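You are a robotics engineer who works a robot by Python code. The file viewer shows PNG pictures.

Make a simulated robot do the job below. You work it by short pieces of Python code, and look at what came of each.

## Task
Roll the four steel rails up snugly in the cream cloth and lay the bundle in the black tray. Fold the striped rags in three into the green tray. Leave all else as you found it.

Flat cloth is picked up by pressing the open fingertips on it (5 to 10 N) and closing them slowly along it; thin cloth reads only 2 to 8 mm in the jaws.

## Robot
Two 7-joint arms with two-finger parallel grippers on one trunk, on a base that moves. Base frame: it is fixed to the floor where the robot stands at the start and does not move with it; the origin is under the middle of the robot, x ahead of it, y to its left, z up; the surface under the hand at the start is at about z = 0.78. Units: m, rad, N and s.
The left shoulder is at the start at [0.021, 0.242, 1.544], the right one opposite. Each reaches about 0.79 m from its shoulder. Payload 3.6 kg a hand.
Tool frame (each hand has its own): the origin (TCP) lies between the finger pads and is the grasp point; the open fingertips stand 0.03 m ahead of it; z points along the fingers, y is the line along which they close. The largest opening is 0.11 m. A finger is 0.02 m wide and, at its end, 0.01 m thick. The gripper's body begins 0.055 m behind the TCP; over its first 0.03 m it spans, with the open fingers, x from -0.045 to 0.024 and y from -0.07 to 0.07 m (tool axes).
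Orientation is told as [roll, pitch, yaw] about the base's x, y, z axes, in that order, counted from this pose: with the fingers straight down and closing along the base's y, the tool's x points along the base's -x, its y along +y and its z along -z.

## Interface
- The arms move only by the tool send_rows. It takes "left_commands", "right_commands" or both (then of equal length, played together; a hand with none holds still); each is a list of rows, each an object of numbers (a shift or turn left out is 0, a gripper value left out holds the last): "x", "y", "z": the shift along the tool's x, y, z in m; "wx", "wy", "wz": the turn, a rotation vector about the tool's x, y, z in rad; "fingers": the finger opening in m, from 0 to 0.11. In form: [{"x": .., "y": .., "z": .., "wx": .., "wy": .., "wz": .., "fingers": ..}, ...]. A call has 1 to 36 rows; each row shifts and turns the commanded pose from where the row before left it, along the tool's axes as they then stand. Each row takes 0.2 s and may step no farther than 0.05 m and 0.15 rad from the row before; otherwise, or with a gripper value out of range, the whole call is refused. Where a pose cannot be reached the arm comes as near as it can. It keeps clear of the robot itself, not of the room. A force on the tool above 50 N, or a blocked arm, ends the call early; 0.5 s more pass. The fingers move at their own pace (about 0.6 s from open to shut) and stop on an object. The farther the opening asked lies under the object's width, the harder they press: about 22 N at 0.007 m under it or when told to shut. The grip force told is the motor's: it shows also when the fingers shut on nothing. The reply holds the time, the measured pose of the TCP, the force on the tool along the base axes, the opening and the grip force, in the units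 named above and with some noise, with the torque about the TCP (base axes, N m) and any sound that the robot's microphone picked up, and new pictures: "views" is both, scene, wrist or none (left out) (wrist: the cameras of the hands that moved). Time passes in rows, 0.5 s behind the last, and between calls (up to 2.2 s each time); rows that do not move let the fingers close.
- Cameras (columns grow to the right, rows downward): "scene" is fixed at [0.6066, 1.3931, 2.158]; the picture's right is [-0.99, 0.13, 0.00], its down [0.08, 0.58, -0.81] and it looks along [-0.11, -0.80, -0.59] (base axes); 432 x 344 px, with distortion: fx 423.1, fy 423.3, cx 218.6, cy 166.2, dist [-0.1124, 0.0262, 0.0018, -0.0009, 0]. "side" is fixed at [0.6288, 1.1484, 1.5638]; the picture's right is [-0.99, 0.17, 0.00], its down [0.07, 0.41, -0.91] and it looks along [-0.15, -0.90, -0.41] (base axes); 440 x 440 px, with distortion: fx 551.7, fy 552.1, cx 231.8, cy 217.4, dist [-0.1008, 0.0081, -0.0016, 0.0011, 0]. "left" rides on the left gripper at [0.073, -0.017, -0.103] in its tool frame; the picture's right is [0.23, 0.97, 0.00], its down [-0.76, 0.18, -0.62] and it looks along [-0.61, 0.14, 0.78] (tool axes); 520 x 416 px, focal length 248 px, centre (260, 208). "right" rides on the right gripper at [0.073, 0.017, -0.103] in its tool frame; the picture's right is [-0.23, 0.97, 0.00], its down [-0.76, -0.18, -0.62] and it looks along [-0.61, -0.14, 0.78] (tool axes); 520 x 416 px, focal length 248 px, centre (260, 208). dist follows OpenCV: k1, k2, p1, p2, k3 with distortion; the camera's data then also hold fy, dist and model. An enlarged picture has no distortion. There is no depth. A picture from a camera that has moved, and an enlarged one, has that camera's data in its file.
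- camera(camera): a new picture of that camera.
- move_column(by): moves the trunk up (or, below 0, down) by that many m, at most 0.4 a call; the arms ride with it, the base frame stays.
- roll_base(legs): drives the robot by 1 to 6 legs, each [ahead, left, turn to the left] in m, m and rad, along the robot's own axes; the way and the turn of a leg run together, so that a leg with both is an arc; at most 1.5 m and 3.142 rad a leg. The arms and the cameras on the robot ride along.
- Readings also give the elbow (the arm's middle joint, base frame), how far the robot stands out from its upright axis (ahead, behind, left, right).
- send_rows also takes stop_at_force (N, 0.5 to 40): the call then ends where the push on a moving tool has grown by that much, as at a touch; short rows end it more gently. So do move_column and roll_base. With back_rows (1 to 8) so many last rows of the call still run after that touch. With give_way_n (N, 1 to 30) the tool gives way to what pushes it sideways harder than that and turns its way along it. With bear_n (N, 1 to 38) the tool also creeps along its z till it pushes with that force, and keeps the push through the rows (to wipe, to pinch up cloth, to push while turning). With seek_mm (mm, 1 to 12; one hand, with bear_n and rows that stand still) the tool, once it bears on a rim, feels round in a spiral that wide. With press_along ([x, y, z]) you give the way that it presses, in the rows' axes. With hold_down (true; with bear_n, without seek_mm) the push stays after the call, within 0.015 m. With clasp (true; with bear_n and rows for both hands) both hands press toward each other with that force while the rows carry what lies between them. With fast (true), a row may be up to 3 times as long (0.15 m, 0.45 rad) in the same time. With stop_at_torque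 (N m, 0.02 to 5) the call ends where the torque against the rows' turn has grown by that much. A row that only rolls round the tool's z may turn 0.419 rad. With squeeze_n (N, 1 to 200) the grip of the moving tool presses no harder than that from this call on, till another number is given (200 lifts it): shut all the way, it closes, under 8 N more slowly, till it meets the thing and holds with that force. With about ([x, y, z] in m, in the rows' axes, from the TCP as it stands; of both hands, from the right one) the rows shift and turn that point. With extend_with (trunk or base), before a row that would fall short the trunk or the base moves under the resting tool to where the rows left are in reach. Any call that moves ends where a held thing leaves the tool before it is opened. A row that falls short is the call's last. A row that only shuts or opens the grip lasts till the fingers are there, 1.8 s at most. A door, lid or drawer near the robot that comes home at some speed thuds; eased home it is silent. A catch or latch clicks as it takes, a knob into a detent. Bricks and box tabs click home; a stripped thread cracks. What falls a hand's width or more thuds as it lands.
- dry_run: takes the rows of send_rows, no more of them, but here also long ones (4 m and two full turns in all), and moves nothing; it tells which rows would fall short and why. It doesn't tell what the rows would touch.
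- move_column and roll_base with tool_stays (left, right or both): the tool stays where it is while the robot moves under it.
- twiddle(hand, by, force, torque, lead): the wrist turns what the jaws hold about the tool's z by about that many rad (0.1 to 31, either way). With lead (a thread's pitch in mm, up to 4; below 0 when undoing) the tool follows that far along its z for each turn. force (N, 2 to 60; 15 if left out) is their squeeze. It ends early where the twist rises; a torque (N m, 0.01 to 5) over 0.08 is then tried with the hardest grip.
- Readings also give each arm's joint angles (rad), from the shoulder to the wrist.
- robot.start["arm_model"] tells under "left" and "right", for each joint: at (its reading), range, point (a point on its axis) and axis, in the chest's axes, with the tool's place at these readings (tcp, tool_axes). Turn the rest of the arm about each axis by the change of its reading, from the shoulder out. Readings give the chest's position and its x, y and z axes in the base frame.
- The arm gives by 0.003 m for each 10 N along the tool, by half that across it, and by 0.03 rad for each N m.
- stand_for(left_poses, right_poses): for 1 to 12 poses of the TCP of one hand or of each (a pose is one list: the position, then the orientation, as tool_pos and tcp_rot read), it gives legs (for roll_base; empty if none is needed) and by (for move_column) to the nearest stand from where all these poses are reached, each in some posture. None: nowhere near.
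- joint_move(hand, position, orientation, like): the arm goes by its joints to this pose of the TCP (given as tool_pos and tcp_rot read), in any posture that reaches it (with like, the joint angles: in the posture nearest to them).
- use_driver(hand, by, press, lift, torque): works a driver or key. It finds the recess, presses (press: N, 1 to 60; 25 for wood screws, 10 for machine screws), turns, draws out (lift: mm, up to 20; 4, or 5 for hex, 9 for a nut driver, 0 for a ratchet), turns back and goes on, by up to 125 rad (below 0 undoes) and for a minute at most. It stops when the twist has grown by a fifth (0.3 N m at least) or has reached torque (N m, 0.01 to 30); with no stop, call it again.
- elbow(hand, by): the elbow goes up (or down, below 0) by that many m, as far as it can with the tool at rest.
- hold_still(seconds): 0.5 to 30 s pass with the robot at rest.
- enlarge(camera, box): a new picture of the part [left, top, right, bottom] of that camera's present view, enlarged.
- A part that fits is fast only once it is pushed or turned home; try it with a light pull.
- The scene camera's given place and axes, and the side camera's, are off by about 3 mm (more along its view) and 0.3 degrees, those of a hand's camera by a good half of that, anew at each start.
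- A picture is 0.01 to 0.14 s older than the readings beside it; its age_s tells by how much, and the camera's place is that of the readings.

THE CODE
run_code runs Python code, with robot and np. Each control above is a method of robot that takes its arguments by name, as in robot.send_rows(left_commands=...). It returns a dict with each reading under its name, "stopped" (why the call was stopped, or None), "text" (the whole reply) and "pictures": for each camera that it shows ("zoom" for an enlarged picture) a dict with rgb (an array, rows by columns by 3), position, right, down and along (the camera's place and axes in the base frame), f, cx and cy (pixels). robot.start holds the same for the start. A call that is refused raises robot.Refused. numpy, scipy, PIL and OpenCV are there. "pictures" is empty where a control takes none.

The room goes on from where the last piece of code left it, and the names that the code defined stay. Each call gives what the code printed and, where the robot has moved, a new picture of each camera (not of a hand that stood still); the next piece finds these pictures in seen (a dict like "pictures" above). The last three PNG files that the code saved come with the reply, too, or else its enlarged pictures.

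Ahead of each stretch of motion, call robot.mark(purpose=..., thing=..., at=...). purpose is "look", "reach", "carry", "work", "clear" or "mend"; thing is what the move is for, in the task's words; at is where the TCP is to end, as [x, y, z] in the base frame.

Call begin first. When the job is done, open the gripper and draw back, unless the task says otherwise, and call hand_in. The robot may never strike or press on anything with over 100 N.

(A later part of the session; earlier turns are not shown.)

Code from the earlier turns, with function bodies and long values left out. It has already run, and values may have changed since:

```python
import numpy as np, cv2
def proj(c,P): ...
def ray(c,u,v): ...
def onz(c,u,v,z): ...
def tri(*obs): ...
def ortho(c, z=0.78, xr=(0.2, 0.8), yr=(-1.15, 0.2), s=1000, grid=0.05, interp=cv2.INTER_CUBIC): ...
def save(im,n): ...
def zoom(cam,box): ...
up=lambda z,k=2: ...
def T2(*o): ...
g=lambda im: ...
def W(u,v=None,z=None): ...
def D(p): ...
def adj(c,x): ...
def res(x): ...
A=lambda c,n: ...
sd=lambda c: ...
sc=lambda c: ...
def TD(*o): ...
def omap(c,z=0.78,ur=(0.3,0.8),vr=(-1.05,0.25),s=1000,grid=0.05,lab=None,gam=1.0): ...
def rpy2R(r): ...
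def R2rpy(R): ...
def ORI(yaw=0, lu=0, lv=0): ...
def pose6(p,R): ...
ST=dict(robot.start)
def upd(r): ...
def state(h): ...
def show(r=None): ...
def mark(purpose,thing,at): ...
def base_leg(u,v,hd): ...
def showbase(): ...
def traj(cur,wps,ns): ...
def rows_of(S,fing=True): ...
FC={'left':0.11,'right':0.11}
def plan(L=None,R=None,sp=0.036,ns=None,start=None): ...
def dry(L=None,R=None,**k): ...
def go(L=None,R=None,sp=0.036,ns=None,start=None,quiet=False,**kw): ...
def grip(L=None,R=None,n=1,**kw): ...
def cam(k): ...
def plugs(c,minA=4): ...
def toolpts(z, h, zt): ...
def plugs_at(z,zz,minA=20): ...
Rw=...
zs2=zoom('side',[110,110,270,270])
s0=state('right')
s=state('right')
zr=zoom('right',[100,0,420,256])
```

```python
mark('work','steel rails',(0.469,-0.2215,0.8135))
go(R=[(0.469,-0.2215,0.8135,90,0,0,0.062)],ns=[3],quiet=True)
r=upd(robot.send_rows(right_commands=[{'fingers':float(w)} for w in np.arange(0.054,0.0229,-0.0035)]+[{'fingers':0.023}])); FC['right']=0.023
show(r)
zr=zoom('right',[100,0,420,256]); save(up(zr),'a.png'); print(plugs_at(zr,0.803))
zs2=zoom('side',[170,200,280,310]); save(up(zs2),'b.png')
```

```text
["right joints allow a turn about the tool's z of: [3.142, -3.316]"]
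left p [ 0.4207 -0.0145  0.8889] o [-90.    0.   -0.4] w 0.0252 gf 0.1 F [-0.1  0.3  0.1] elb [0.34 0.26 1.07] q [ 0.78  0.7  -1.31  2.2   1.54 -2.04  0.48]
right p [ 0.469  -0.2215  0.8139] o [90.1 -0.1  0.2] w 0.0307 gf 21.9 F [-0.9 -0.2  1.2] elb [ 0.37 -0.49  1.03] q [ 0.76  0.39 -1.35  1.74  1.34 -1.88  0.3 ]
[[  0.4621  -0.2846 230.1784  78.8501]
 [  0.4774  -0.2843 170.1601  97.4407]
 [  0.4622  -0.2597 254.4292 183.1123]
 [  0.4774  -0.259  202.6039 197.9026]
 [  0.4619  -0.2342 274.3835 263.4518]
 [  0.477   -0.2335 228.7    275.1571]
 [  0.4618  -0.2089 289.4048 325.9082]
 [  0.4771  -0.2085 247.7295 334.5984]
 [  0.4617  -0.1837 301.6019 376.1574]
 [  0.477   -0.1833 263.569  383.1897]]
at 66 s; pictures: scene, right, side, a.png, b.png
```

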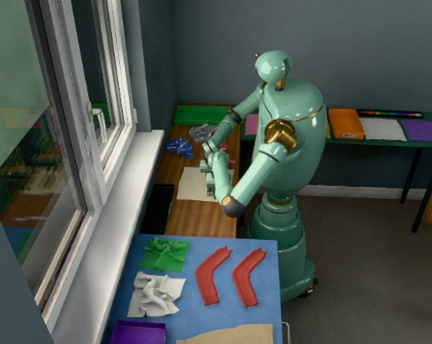

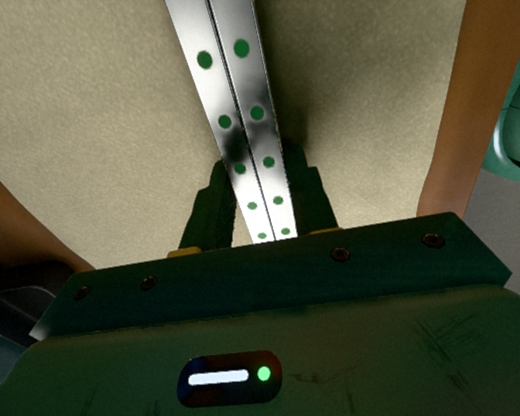

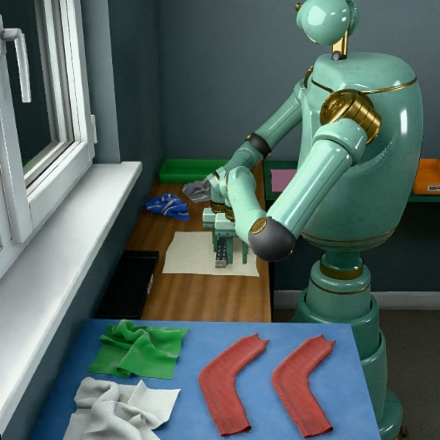

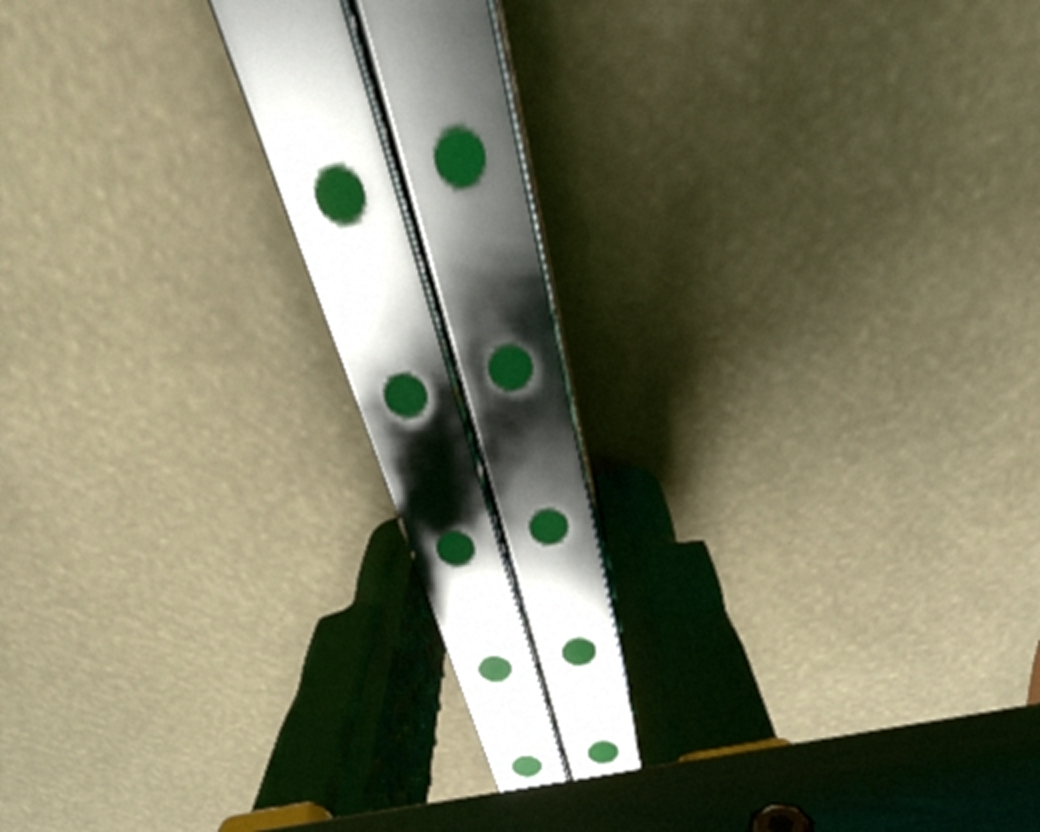

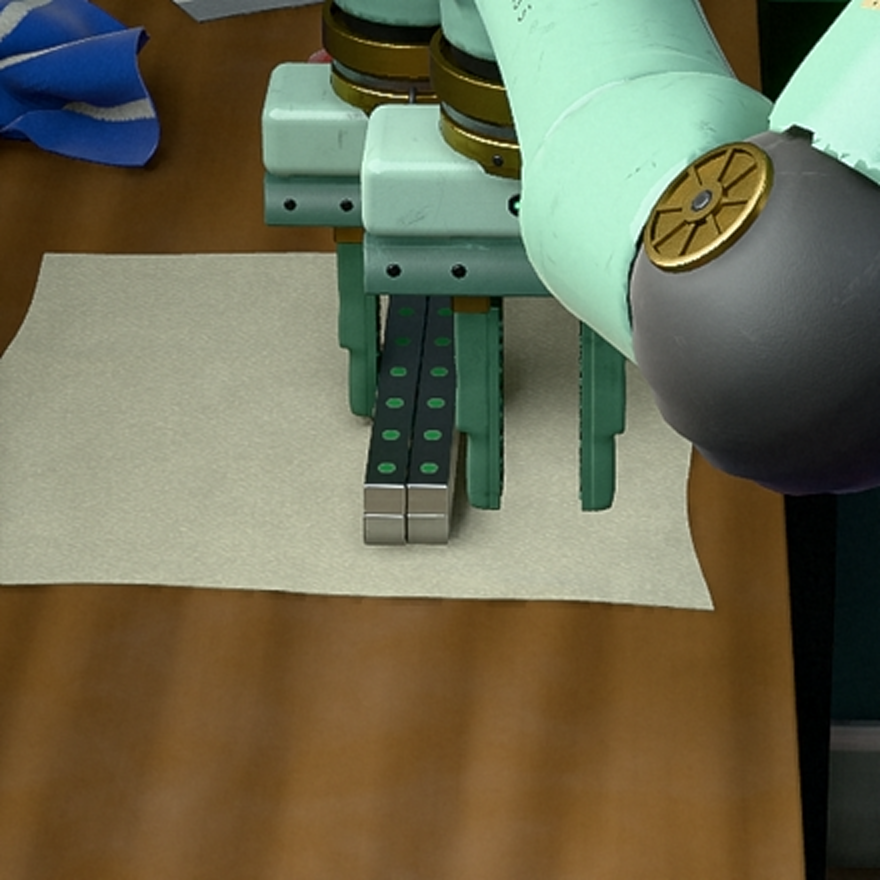

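```python
def gripslow(a,b,n,L=None,R=None,dL=(0,0,0),dR=(0,0,0),**kw):
    # close from a to b over n rows, while the TCP shifts by d (desk axes)
    out={}
    for h,on,d in(('left',L,dL),('right',R,dR)):
        if not on: continue
        Rm=rpy2R(ST[h+'_tcp_rot']); dd=Rm.T@W(np.array(d,float))/n
        out[h+'_commands']=[dict(x=float(dd[0]),y=float(dd[1]),z=float(dd[2]),fingers=float(w)) for w in np.linspace(a,b,n+1)[1:]]+[dict(fingers=float(b))]
        FC[h]=b
    r=upd(robot.send_rows(**out,**kw)); info(r); show(r); return r
def info(r):
    extra=[l for l in r['text'].split('\n') if not l.startswith(('t:','left_','right_','trunk','robot x','stands','chest')) and 'joints allow' not in l]
    if extra: print(extra)
for yl,yr in((0,0),(-180,180)):
    print('yaw',yl)
    dry(L=[(0.42,-0.03,0.88,(yl-90)/2,0,0),(0.366,-0.102,0.85,yl),(0.366,-0.102,0.808),(0.366,-0.117,0.808),(0.43,-0.117,0.87,yl,-15),(0.51,-0.117,0.82,yl,-35)],
        R=[(0.469,-0.24,0.86,90,0,0),(0.364,-0.3325,0.85,yr),(0.364,-0.3325,0.808),(0.364,-0.3175,0.808),(0.43,-0.3175,0.87,yr,-15),(0.51,-0.3175,0.82,yr,-35)])
```

```text
yaw 0
33 rows: every row is in reach
yaw -180
33 rows: every row is in reach
at 69 s; pictures: scene, side
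```

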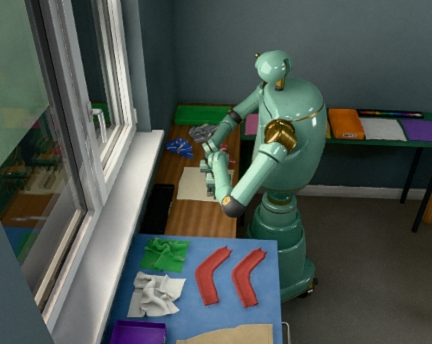

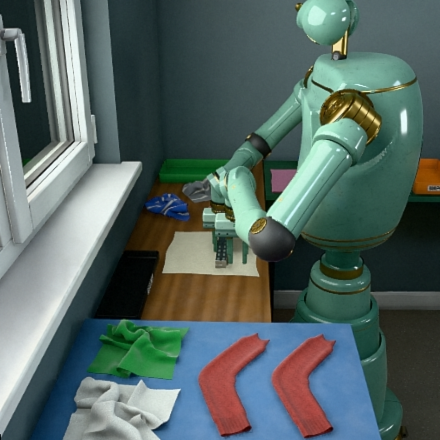

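```python
def onv(c,u,v,vv):
    d=D(ray(c,u,v)); o=D(c['position']); return o+d*(vv-o[1])/d[1]
zf=zoom('side',[260,100,440,280]); save(up(zf),'a.png')
c=sd(seen['side'])
for px in((299,185),(297,215),(303,235),(320,248),(310,120)): print(px,onv(c,*px,-0.157))
```

```text
(299, 185) [ 0.2546 -0.157   1.023 ]
(297, 215) [ 0.2562 -0.157   0.9334]
(303, 235) [ 0.2364 -0.157   0.8714]
(320, 248) [ 0.1856 -0.157   0.8305]
(310, 120) [ 0.2338 -0.157   1.2039]
at 71 s; pictures: a.png
```

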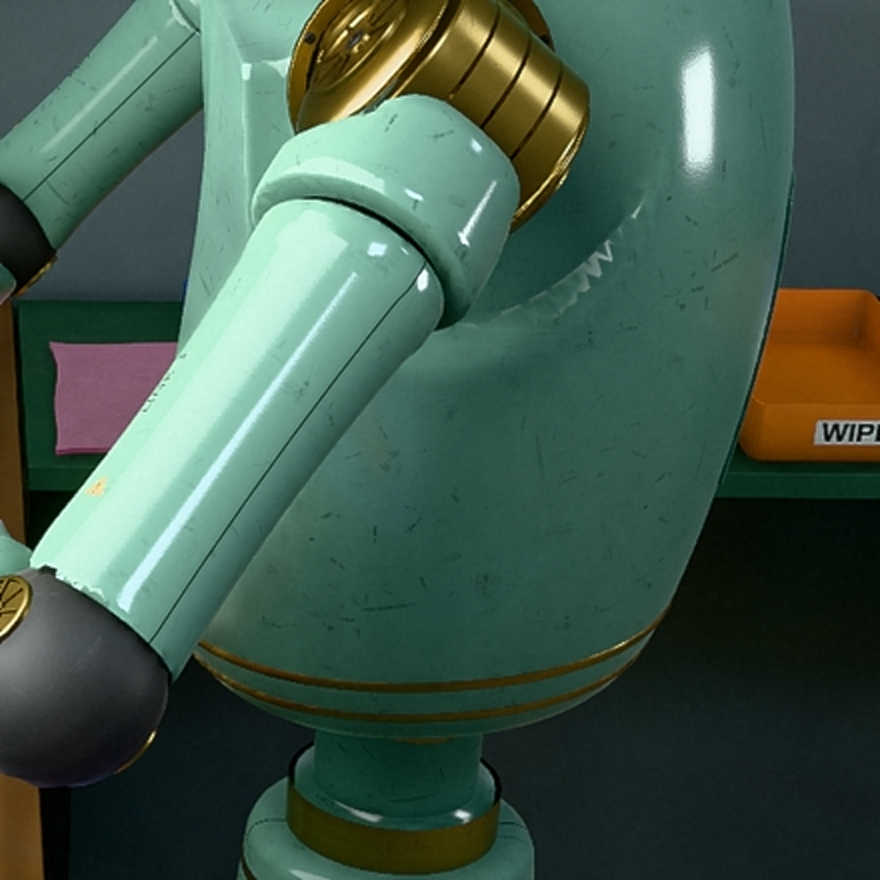

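```python
mark('clear','steel rails',(0.469,-0.2215,0.85))
grip(R=0.038)
mark('reach','cream cloth',(0.364,-0.3325,0.825))
go(L=[(0.415,-0.02,0.885,-100,0,0,0.027),(0.375,-0.085,0.86,-165,0,0,0.03),(0.366,-0.102,0.826,-180,0,0,0.03)],
   R=[(0.469,-0.223,0.853,90,0,0,0.038),(0.385,-0.32,0.858,160,0,0,0.033),(0.364,-0.3325,0.826,180,0,0,0.03)],ns=[3,10,4])
cl,cr=cam('left'),cam('right')
save(np.hstack([omap(cl,0.779,(0.32,0.50),(-0.2,-0.04),3000,0.02),omap(cr,0.779,(0.32,0.50),(-0.40,-0.24),3000,0.02)]),'a.png')
```

```text
grip 0.0252 0.1 0.0377 0.0 None
["left joints allow a turn about the tool's z of: [2.269, -4.538]", "right joints allow a turn about the tool's z of: [5.061, -1.92]"]
left p [ 0.3652 -0.1027  0.8264] o [-180.1    0.     0.3] w 0.0281 gf 0.1 F [-0.2  0.4 -0.1] elb [0.35 0.19 1.02] q [ 0.73  0.42 -1.54  2.04  1.31 -1.99 -0.91]
right p [ 0.3635 -0.3324  0.8263] o [179.9   0.1  -0. ] w 0.0316 gf 0.1 F [ 0.7 -0.7  0.8] elb [ 0.3  -0.61  1.07] q [ 0.68  0.83 -1.5   2.22  1.19 -1.76 -1.17]
at 76 s; pictures: scene, right, left, side, a.png
```

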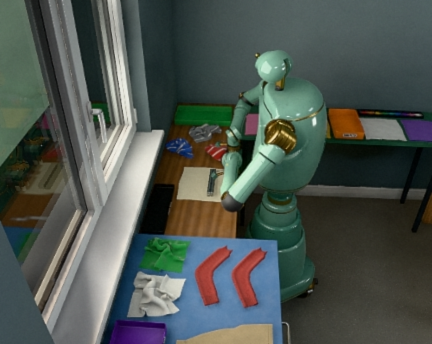

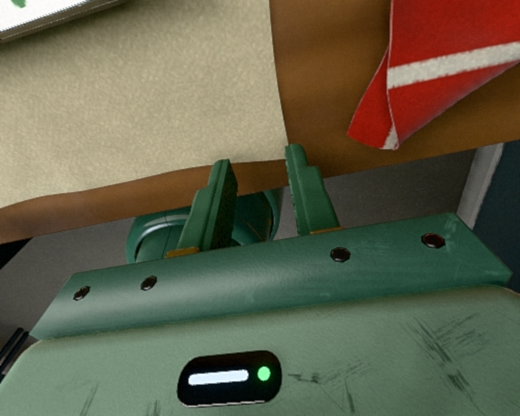

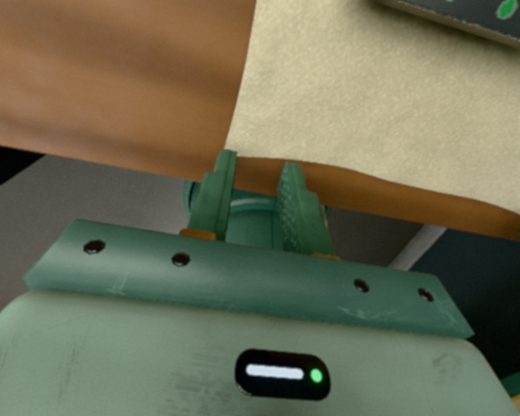

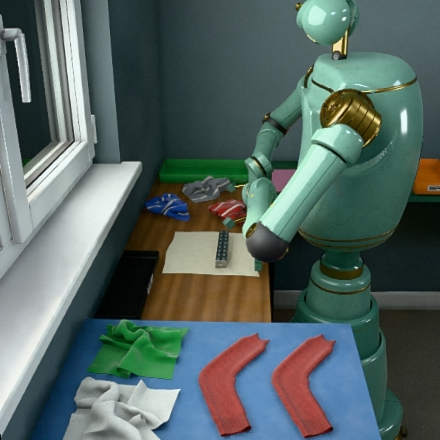

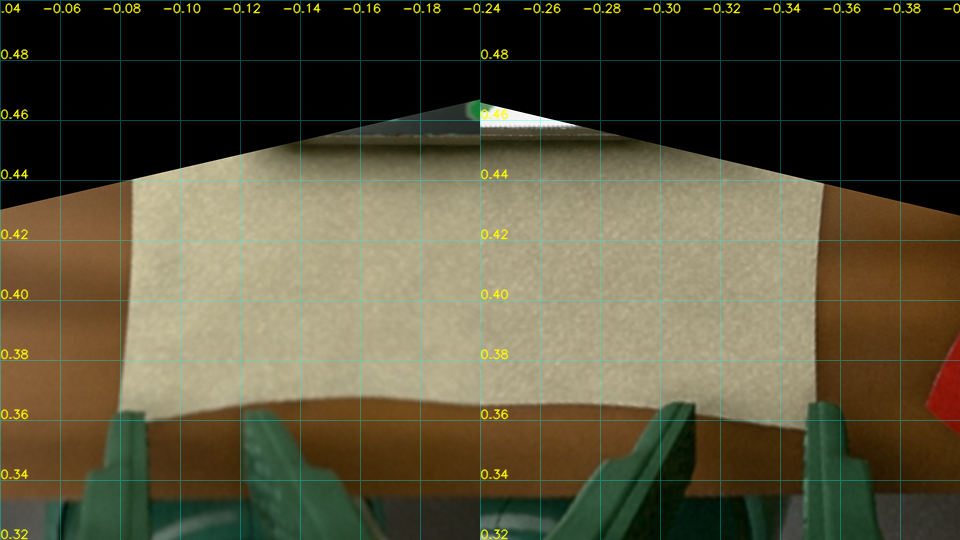

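```python
mark('reach','cream cloth',(0.365,-0.332,0.809))
go(L=[(0.3665,-0.1015,0.8115,-180,0,0,0.032)],R=[(0.365,-0.3315,0.8125,180,0,0,0.032)],ns=[3],quiet=True)
r=upd(robot.send_rows(left_commands=[{}]*2,right_commands=[{}]*2,bear_n=6)); info(r); show(r)
mark('work','cream cloth',(0.365,-0.3165,0.809))
gripslow(0.032,0.0,8,L=1,R=1,dL=(0,-0.015,0),dR=(0,0.015,0),bear_n=6)
zl=zoom('left',[170,60,370,220]); zr=zoom('right',[170,60,370,220]); save(np.hstack([zl['rgb'],zr['rgb']]),'a.png')
```

```text
["left joints allow a turn about the tool's z of: [2.094, -4.538]", "right joints allow a turn about the tool's z of: [5.061, -1.92]"]
left p [ 0.367  -0.1012  0.8101] o [-180.1    0.1   -0.1] w 0.031 gf 0.1 F [0.7 0.1 5.5] elb [0.34 0.19 1.02] q [ 0.7   0.42 -1.55  1.99  1.24 -1.92 -0.97]
right p [ 0.3651 -0.3311  0.8106] o [179.8   0.1  -0. ] w 0.0316 gf 0.1 F [-0.4 -1.1  6.5] elb [ 0.3  -0.61  1.07] q [ 0.66  0.82 -1.5   2.17  1.15 -1.71 -1.21]
left p [ 0.3672 -0.1156  0.8099] o [-179.9    0.3   -0.2] w 0.0067 gf 14.9 F [0.2 1.4 4.3] elb [0.35 0.17 1.02] q [ 0.7   0.38 -1.55  1.96  1.25 -1.94 -0.95]
right p [ 0.3651 -0.3161  0.8103] o [179.8   0.1  -0. ] w 0.007 gf 14.6 F [ 0.1 -2.5  8.3] elb [ 0.31 -0.59  1.06] q [ 0.67  0.77 -1.51  2.16  1.16 -1.74 -1.17]
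at 80 s; pictures: scene, right, left, side, a.png
```

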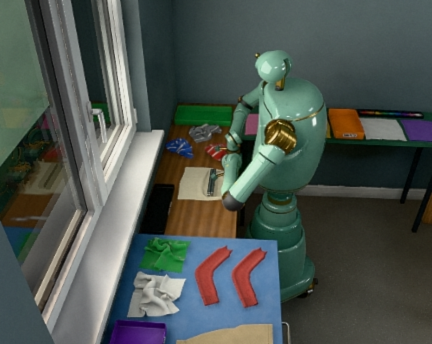

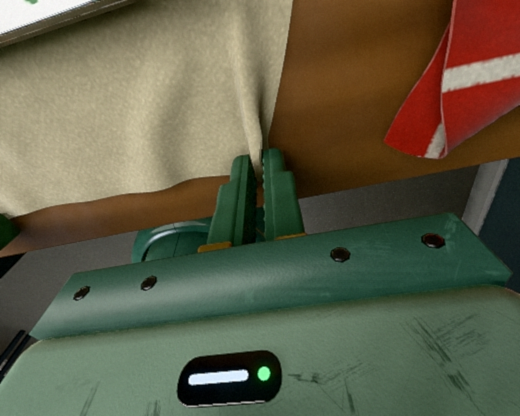

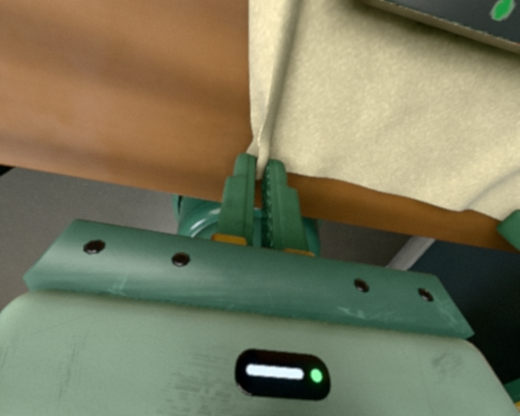

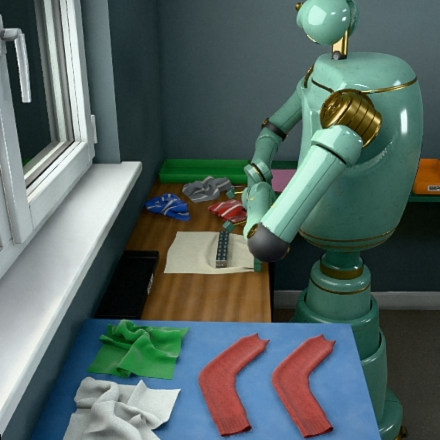

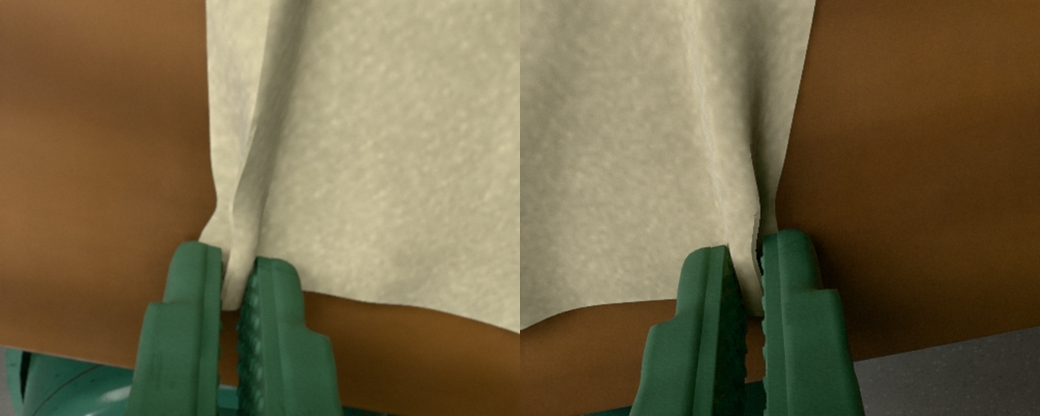

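```python
def tip(u,v,z,yaw,lu=0,lv=0,w=None,d=0.03):
    zz=D(ORI(yaw,lu,lv)[:,2]); p=np.array([u,v,z])-d*zz
    return (*p,yaw,lu,lv,w)
arc=[(0.385,0.818,-8),(0.425,0.842,-20),(0.465,0.838,-30),(0.490,0.816,-35)]
Lw=[tip(u+0.001,-0.1140,z,-180,l) for u,z,l in arc]; Rw=[tip(u-0.001,-0.3180,z,180,l) for u,z,l in arc]
dry(L=Lw,R=Rw,ns=[3,3,3,4])
mark('work','cream cloth',Rw[-1])
go(L=Lw,R=Rw,ns=[3,3,3,4])
zs2=zoom('side',[170,195,280,305]); save(up(zs2),'a.png')
zc2=zoom('scene',[175,150,245,220]); save(up(zc2),'b.png')
```

```text
13 rows: every row is in reach
["left joints allow a turn about the tool's z of: [1.745, -4.887]", "right joints allow a turn about the tool's z of: [5.236, -1.745]"]
left p [ 0.5078 -0.1147  0.8375] o [-180.2  -35.4   -0.2] w 0.0067 gf 15.1 F [-0.8 -0.2  0.2] elb [0.42 0.08 1.08] q [ 1.    0.09 -1.33  0.98  2.16 -2.16 -1.52]
right p [ 0.5062 -0.317   0.838 ] o [180.2 -35.3  -0.2] w 0.007 gf 14.6 F [ 0.1 -0.6 -0.2] elb [ 0.42 -0.5   1.09] q [ 1.03  0.42 -1.43  1.23  2.23 -2.1  -1.63]
at 82 s; pictures: scene, right, left, side, a.png, b.png
```

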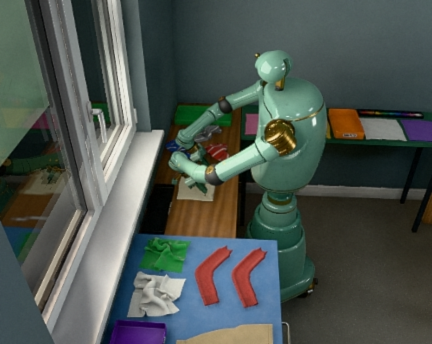

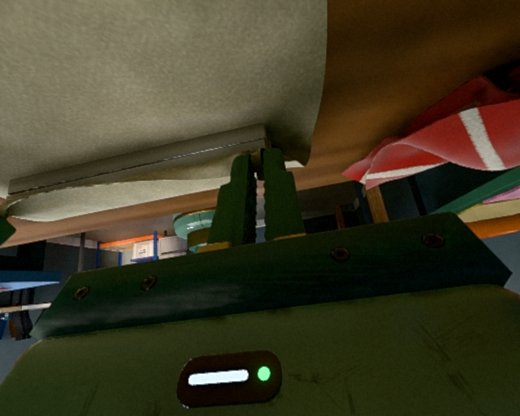

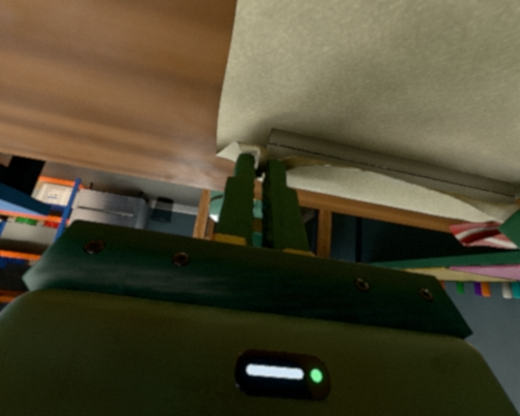

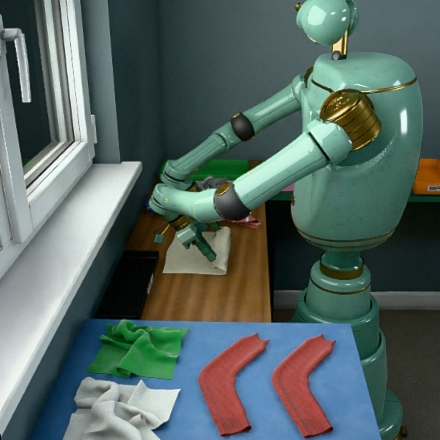

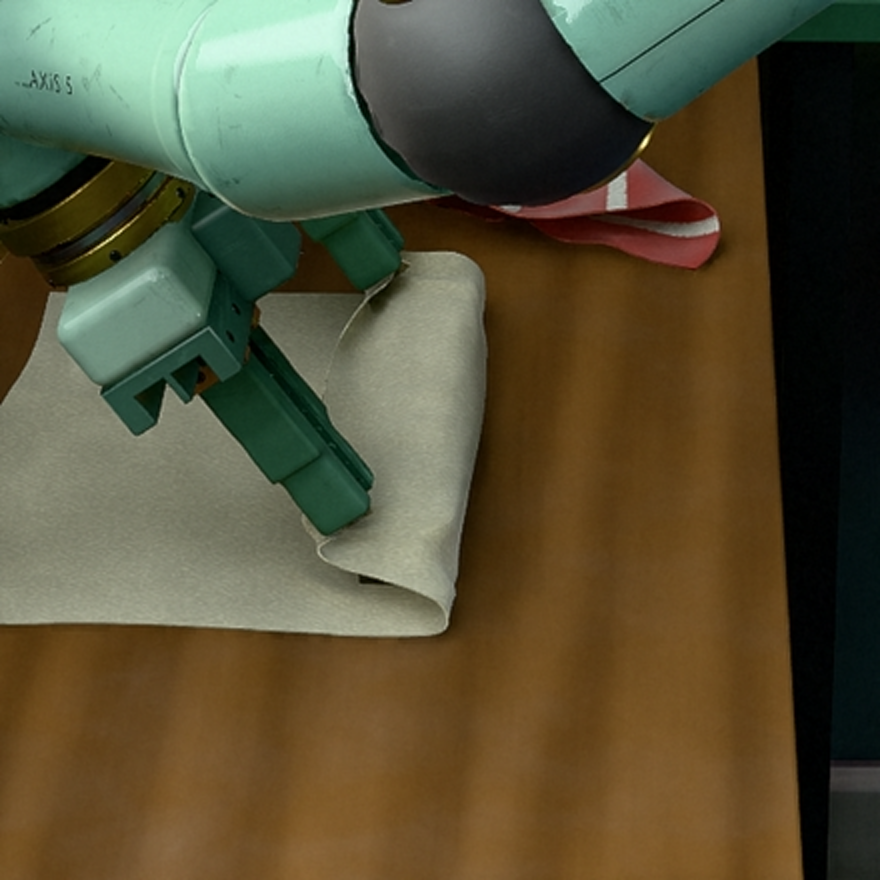

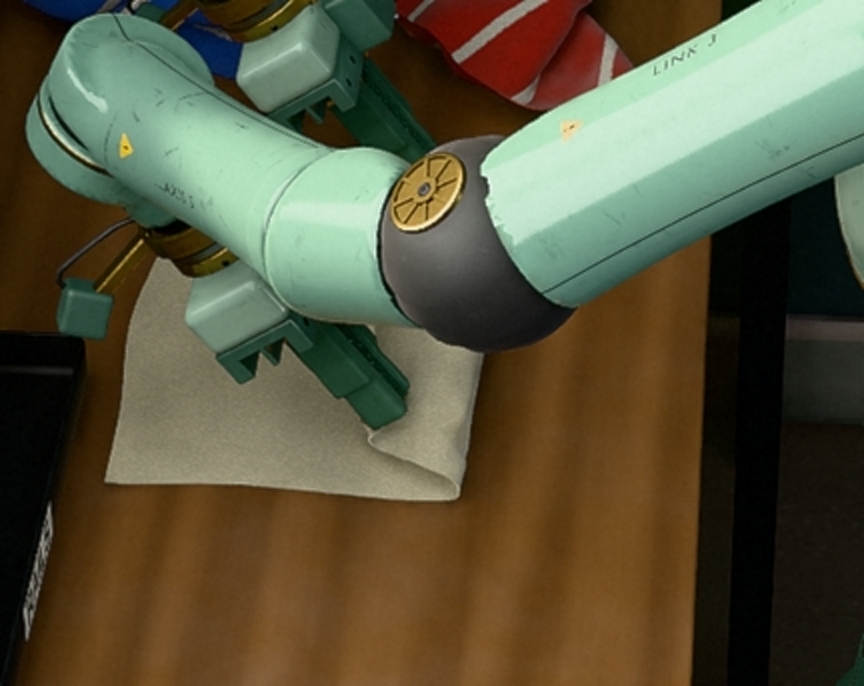

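```python
mark('work','cream cloth',tip(0.494,-0.318,0.808,180,-35))
go(L=[tip(0.4955,-0.114,0.8085,-180,-35)],R=[tip(0.4935,-0.318,0.8085,180,-35)],ns=[2],quiet=True)
zl=zoom('left',[180,60,520,332]); zr=zoom('right',[0,60,340,332]); save(np.hstack([zl['rgb'],zr['rgb']]),'a.png')
mark('clear','cream cloth',tip(0.53,-0.335,0.85,180,-25))
go(L=[tip(0.4965,-0.104,0.8085,-180,-35,w=0.028),tip(0.515,-0.10,0.83,-180,-33,w=0.032),tip(0.535,-0.10,0.845,-180,-25,w=0.032)],
   R=[tip(0.4945,-0.328,0.8085,180,-35,w=0.028),tip(0.513,-0.334,0.83,180,-33,w=0.032),tip(0.533,-0.336,0.845,180,-25,w=0.032)],ns=[4,3,2])
zs2=zoom('side',[170,195,280,305]); save(up(zs2),'b.png')
zl=zoom('left',[180,60,520,332]); zr=zoom('right',[0,60,340,332]); save(np.hstack([zl['rgb'],zr['rgb']]),'c.png')
```

```text
["left joints allow a turn about the tool's z of: [1.571, -4.887]", "right joints allow a turn about the tool's z of: [5.236, -1.745]"]
["left joints allow a turn about the tool's z of: [1.745, -5.061]", "right joints allow a turn about the tool's z of: [5.236, -1.745]"]
left p [ 0.5475 -0.0991  0.8705] o [-179.9  -25.1    0. ] w 0.0319 gf 0.2 F [-0.6  0.2 -0.3] elb [0.43 0.11 1.09] q [ 1.06  0.17 -1.31  1.13  2.06 -2.13 -1.48]
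right p [ 0.5461 -0.3356  0.8719] o [180.3 -25.3   0.1] w 0.031 gf 0.2 F [ 0.7 -0.5 -0.1] elb [ 0.42 -0.52  1.11] q [ 1.09  0.5  -1.38  1.33  2.13 -2.06 -1.64]
at 86 s; pictures: scene, right, left, side, a.png, b.png, c.png
```

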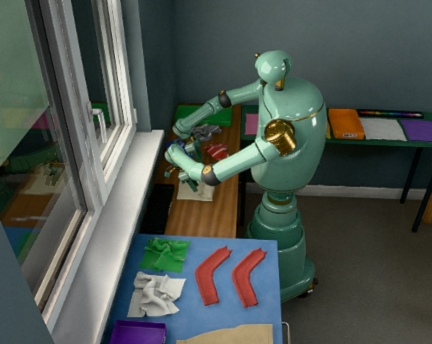

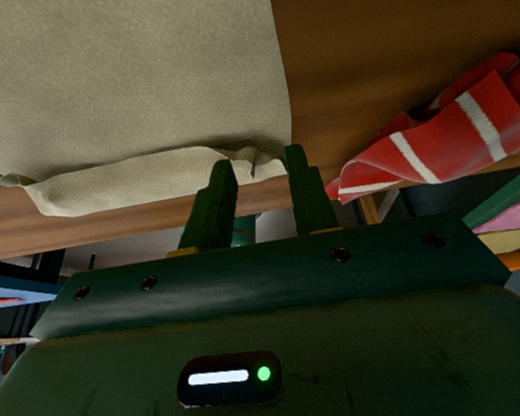

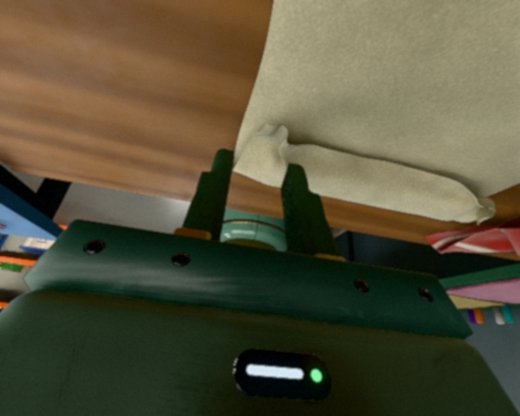

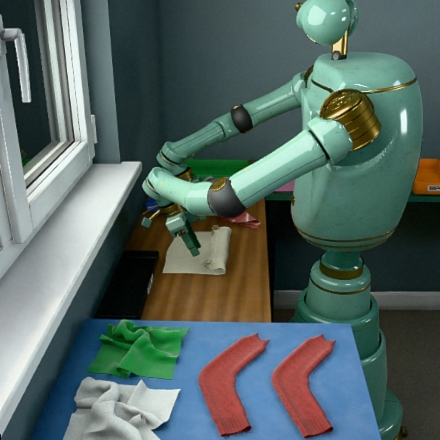

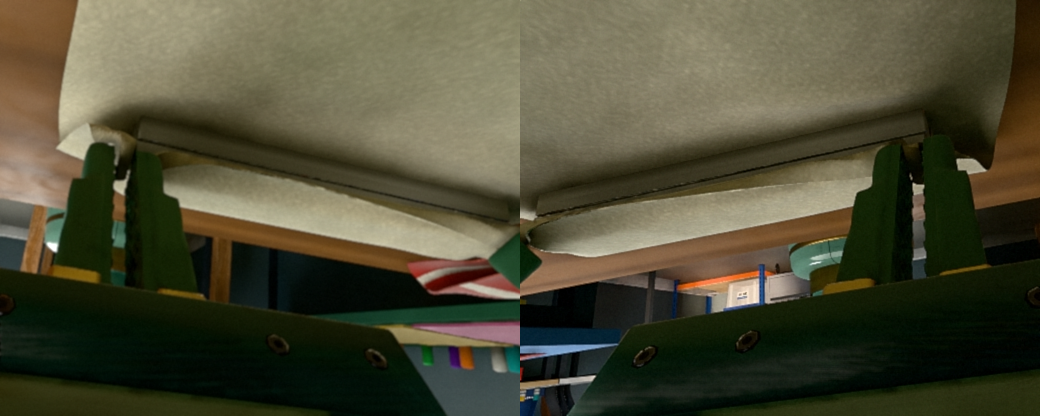

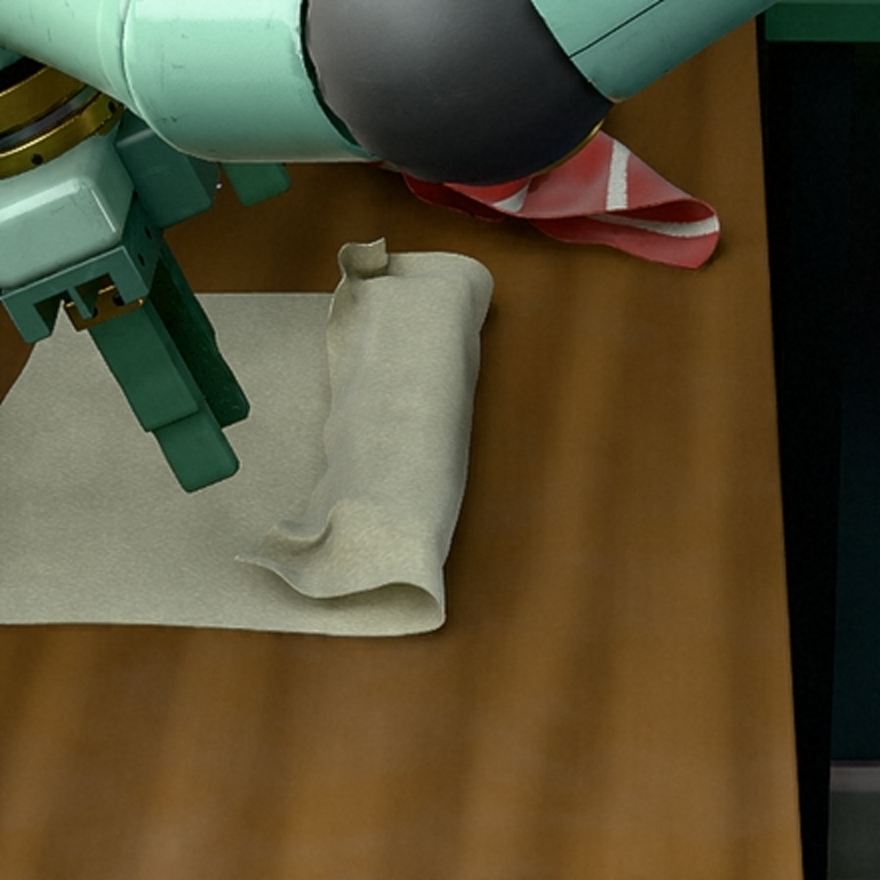

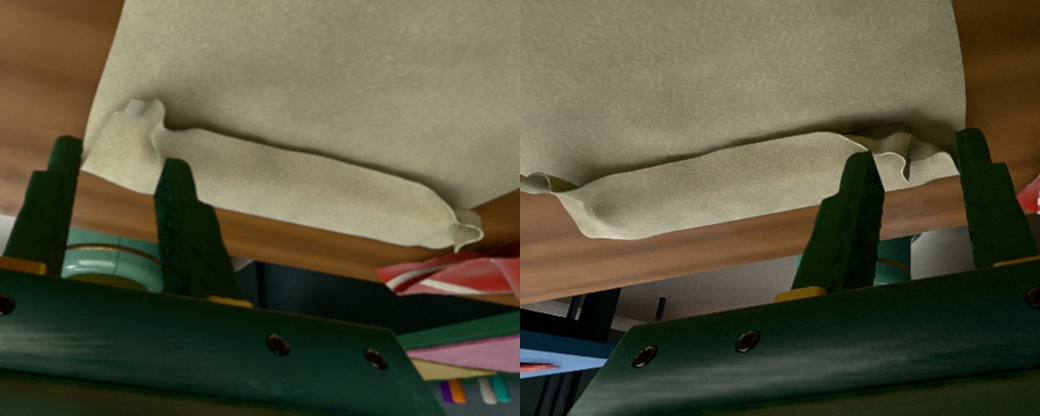

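```python
zl=zoom('left',[220,90,520,330]); zr=zoom('right',[0,90,300,330]); save(up(zl),'a.png'); save(up(zr),'b.png')
def draw(c,pts,k=2,col=(255,0,0),im=None,closed=False,lines=True):
    im=up(c,k) if im is None else im
    uv,_=proj(c,W(np.array(pts,float))); uv=(uv*k).round().astype(np.int32)
    if lines: cv2.polylines(im,[uv],closed,col,1,cv2.LINE_AA)
    for p in uv: cv2.circle(im,tuple(int(a) for a in p),3,col,-1)
    return im
def block(c,u0=0.454,u1=0.484,v0=-0.3215,v1=-0.1215,z0=0.779,z1=0.803,k=2):
    im=up(c,k)
    for v in(v0,v1): draw(c,[(u0,v,z0),(u1,v,z0),(u1,v,z1),(u0,v,z1)],k,im=im,closed=True)
    for u in(u0,u1):
        for z in(z0,z1): draw(c,[(u,v0,z),(u,v1,z)],k,im=im)
    return im
save(block(zl),'a.png'); save(block(zr),'b.png')
zs2=sd(zoom('side',[180,215,250,285])); save(block(zs2),'c.png')
```

```text
at 86 s; pictures: a.png, b.png, c.png
```

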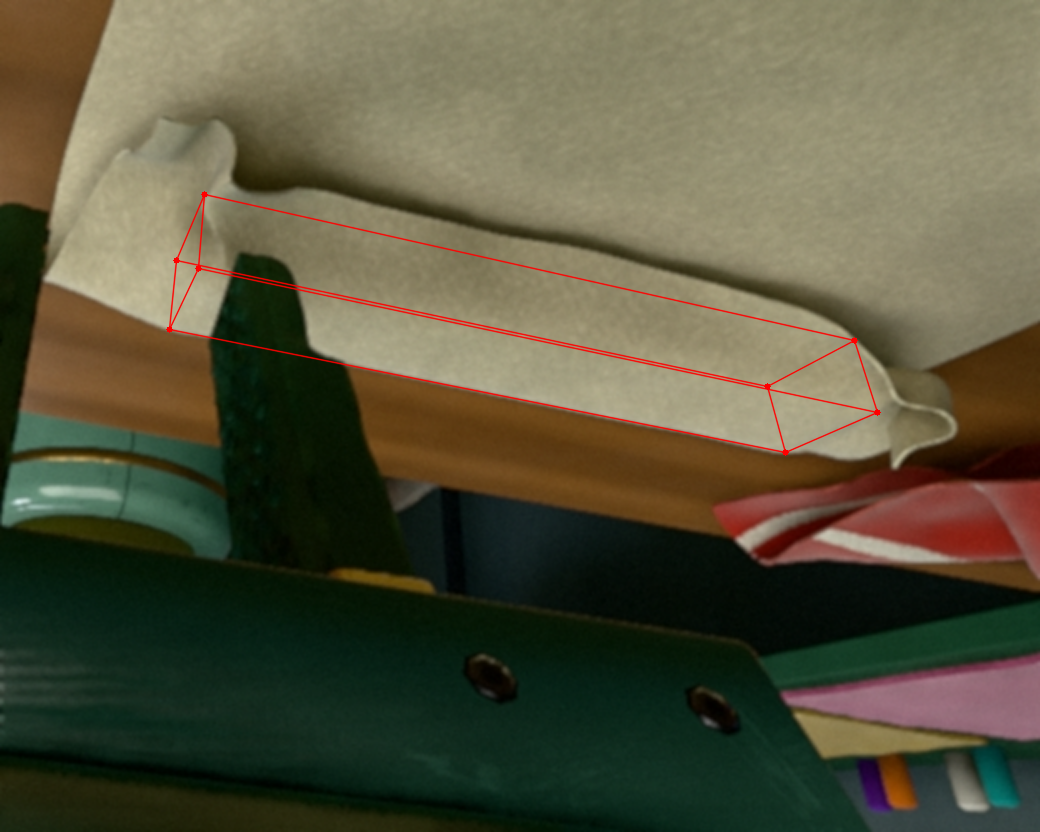

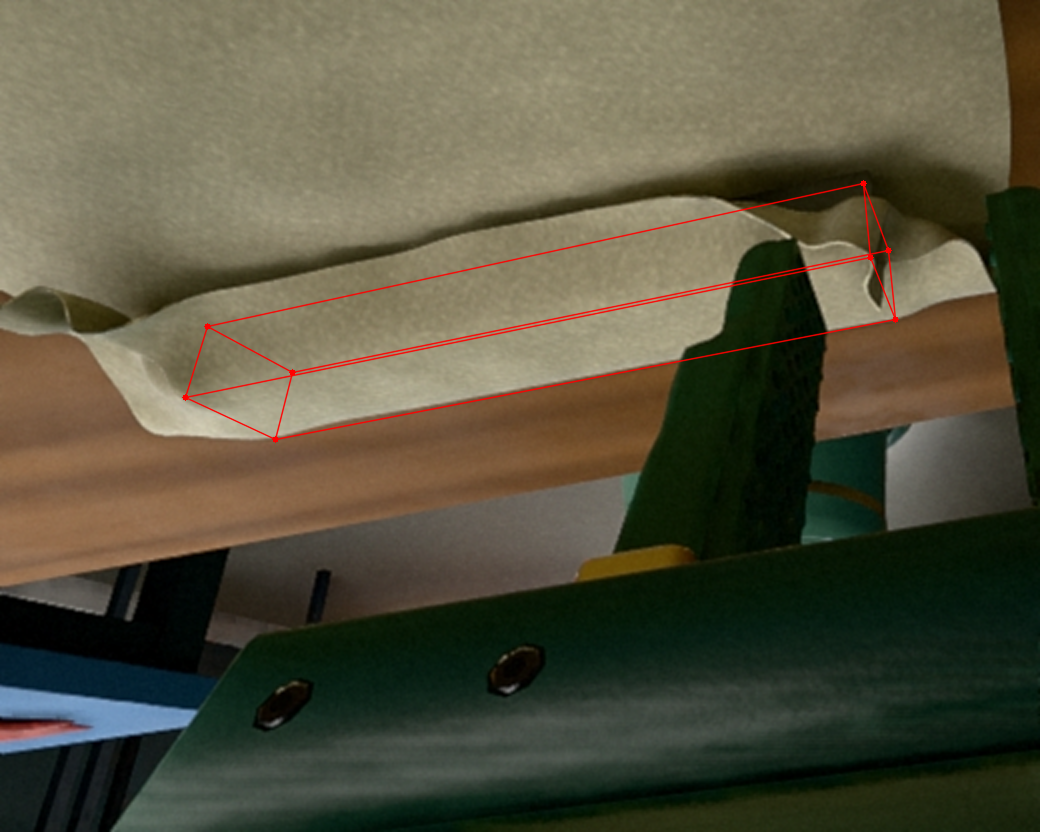

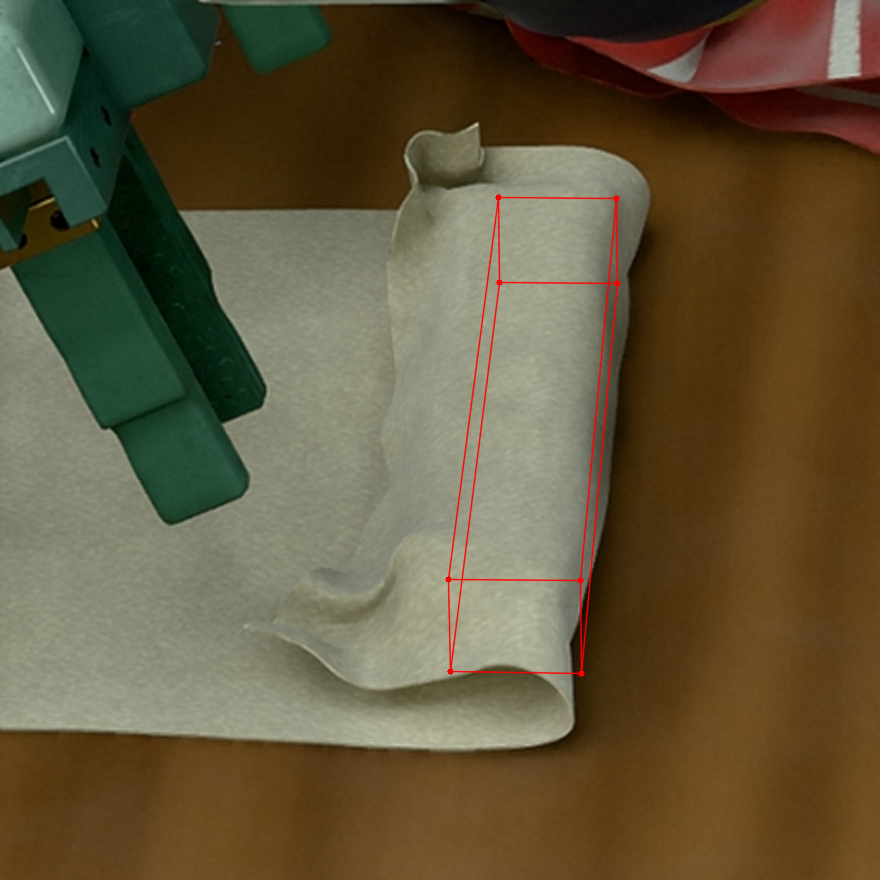

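```python
Lw=[(0.49,-0.135,0.872,-110,-6,0,0.042),(0.4675,-0.151,0.85,-90,0,0,0.044),(0.4675,-0.151,0.8145,-90,0,0,0.044)]
Rw=[(0.49,-0.31,0.872,110,-6,0,0.042),(0.4675,-0.292,0.85,90,0,0,0.044),(0.4675,-0.292,0.8145,90,0,0,0.044)]
dry(L=Lw,R=Rw,ns=[10,4,5])
mark('work','cream cloth',Rw[-1])
go(L=Lw[:2],R=Rw[:2],ns=[10,4])
zl=zoom('left',[130,0,420,232]); zr=zoom('right',[100,0,390,232]); save(np.hstack([block(zl,k=1),block(zr,k=1)]),'a.png')
```

```text
20 rows: every row is in reach
["left joints allow a turn about the tool's z of: [3.491, -2.443]", "right joints allow a turn about the tool's z of: [2.618, -3.316]"]
left p [ 0.4671 -0.1513  0.8502] o [-89.9   0.2   0. ] w 0.0438 gf 0.1 F [-0.2  0.4  0.1] elb [0.42 0.13 1.08] q [ 1.03  0.24 -1.59  1.71  1.5  -1.81  0.5 ]
right p [ 0.4674 -0.2913  0.8499] o [90.  -0.  -0.1] w 0.0432 gf 0.1 F [-0.   0.1  0.2] elb [ 0.39 -0.56  1.1 ] q [ 1.02  0.64 -1.58  1.96  1.46 -1.7   0.31]
at 90 s; pictures: scene, right, left, side, a.png
```

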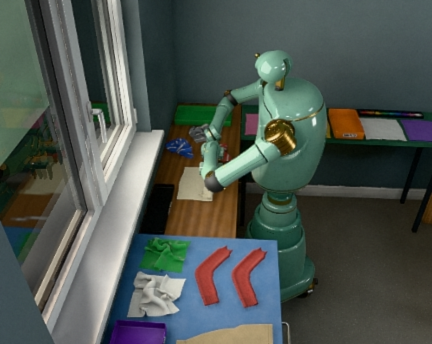

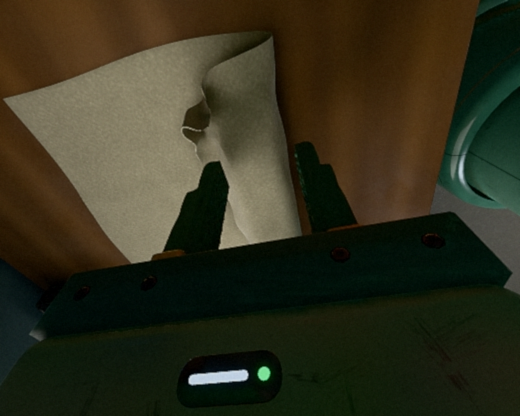

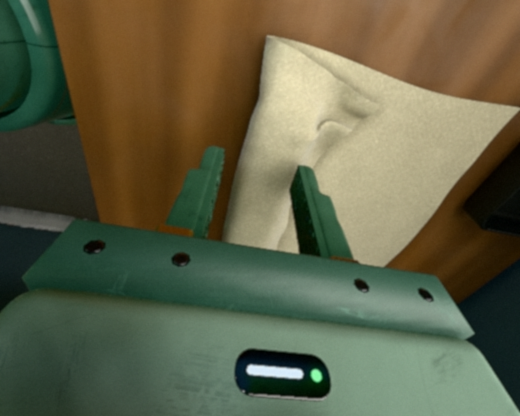

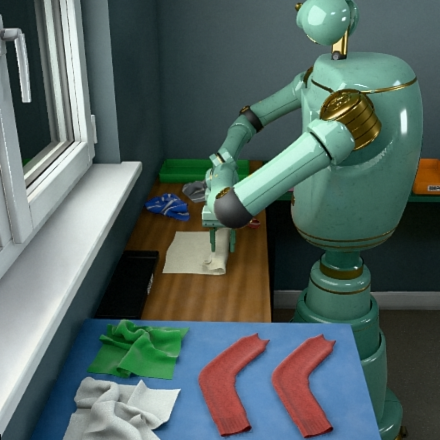

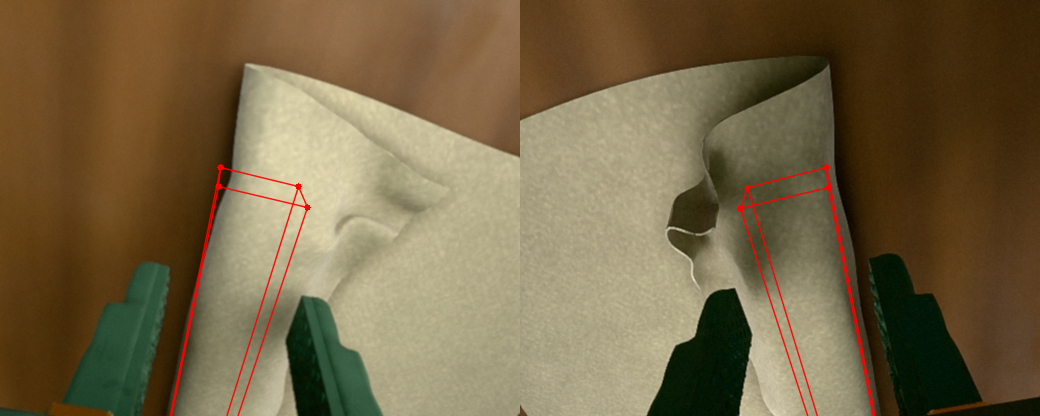

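```python
go(L=[(0.4715,-0.151,0.836,-90,0,0),(0.4715,-0.151,0.8145)],R=[(0.4683,-0.292,0.836,90,0,0),(0.4683,-0.292,0.8145)],ns=[2,4],stop_at_force=8)
gripslow(0.044,0.024,4,L=1,R=1,dL=(0.0005,0,0),dR=(0.001,0,0))
zl=zoom('left',[130,0,420,232]); zr=zoom('right',[100,0,390,232]); save(np.hstack([block(zl,k=1),block(zr,k=1)]),'a.png')
zs2=sd(zoom('side',[180,215,250,285])); save(block(zs2),'b.png')
```

```text
["left joints allow a turn about the tool's z of: [3.316, -2.618]", "right joints allow a turn about the tool's z of: [2.793, -3.316]", "stopped in row 4 (left hand): the force on the tool changed by as much as was asked; the commanded pose now lies on the row's line, as far along as the tool got"]
STOPPED: stopped in row 4 (left hand): the force on the tool changed by as much as was asked; the commanded pose now lies on the row's line, as far along as the tool got
left p [ 0.472  -0.1517  0.835 ] o [-89.9   0.2   0.1] w 0.0441 gf 0.2 F [0.5 0.  0.4] elb [0.42 0.13 1.07] q [ 1.    0.23 -1.59  1.66  1.46 -1.77  0.44]
right p [ 0.4682 -0.2928  0.8335] o [90.1  0.  -0.1] w 0.0432 gf 0.0 F [ 0.2 -0.1  0. ] elb [ 0.38 -0.56  1.1 ] q [ 0.99  0.63 -1.58  1.91  1.41 -1.66  0.27]
left p [ 0.4723 -0.1509  0.8362] o [-89.9   0.1   0.1] w 0.022 gf 0.4 F [-0.5 -0.   1.2] elb [0.42 0.13 1.07] q [ 1.    0.24 -1.59  1.66  1.47 -1.77  0.44]
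right p [ 0.4693 -0.2921  0.8341] o [89.9  0.1 -0.1] w 0.0322 gf 21.5 F [ 0.3 -0.4  1.3] elb [ 0.38 -0.56  1.1 ] q [ 0.99  0.63 -1.58  1.91  1.42 -1.66  0.28]
at 94 s; pictures: scene, right, left, side, a.png, b.png
```

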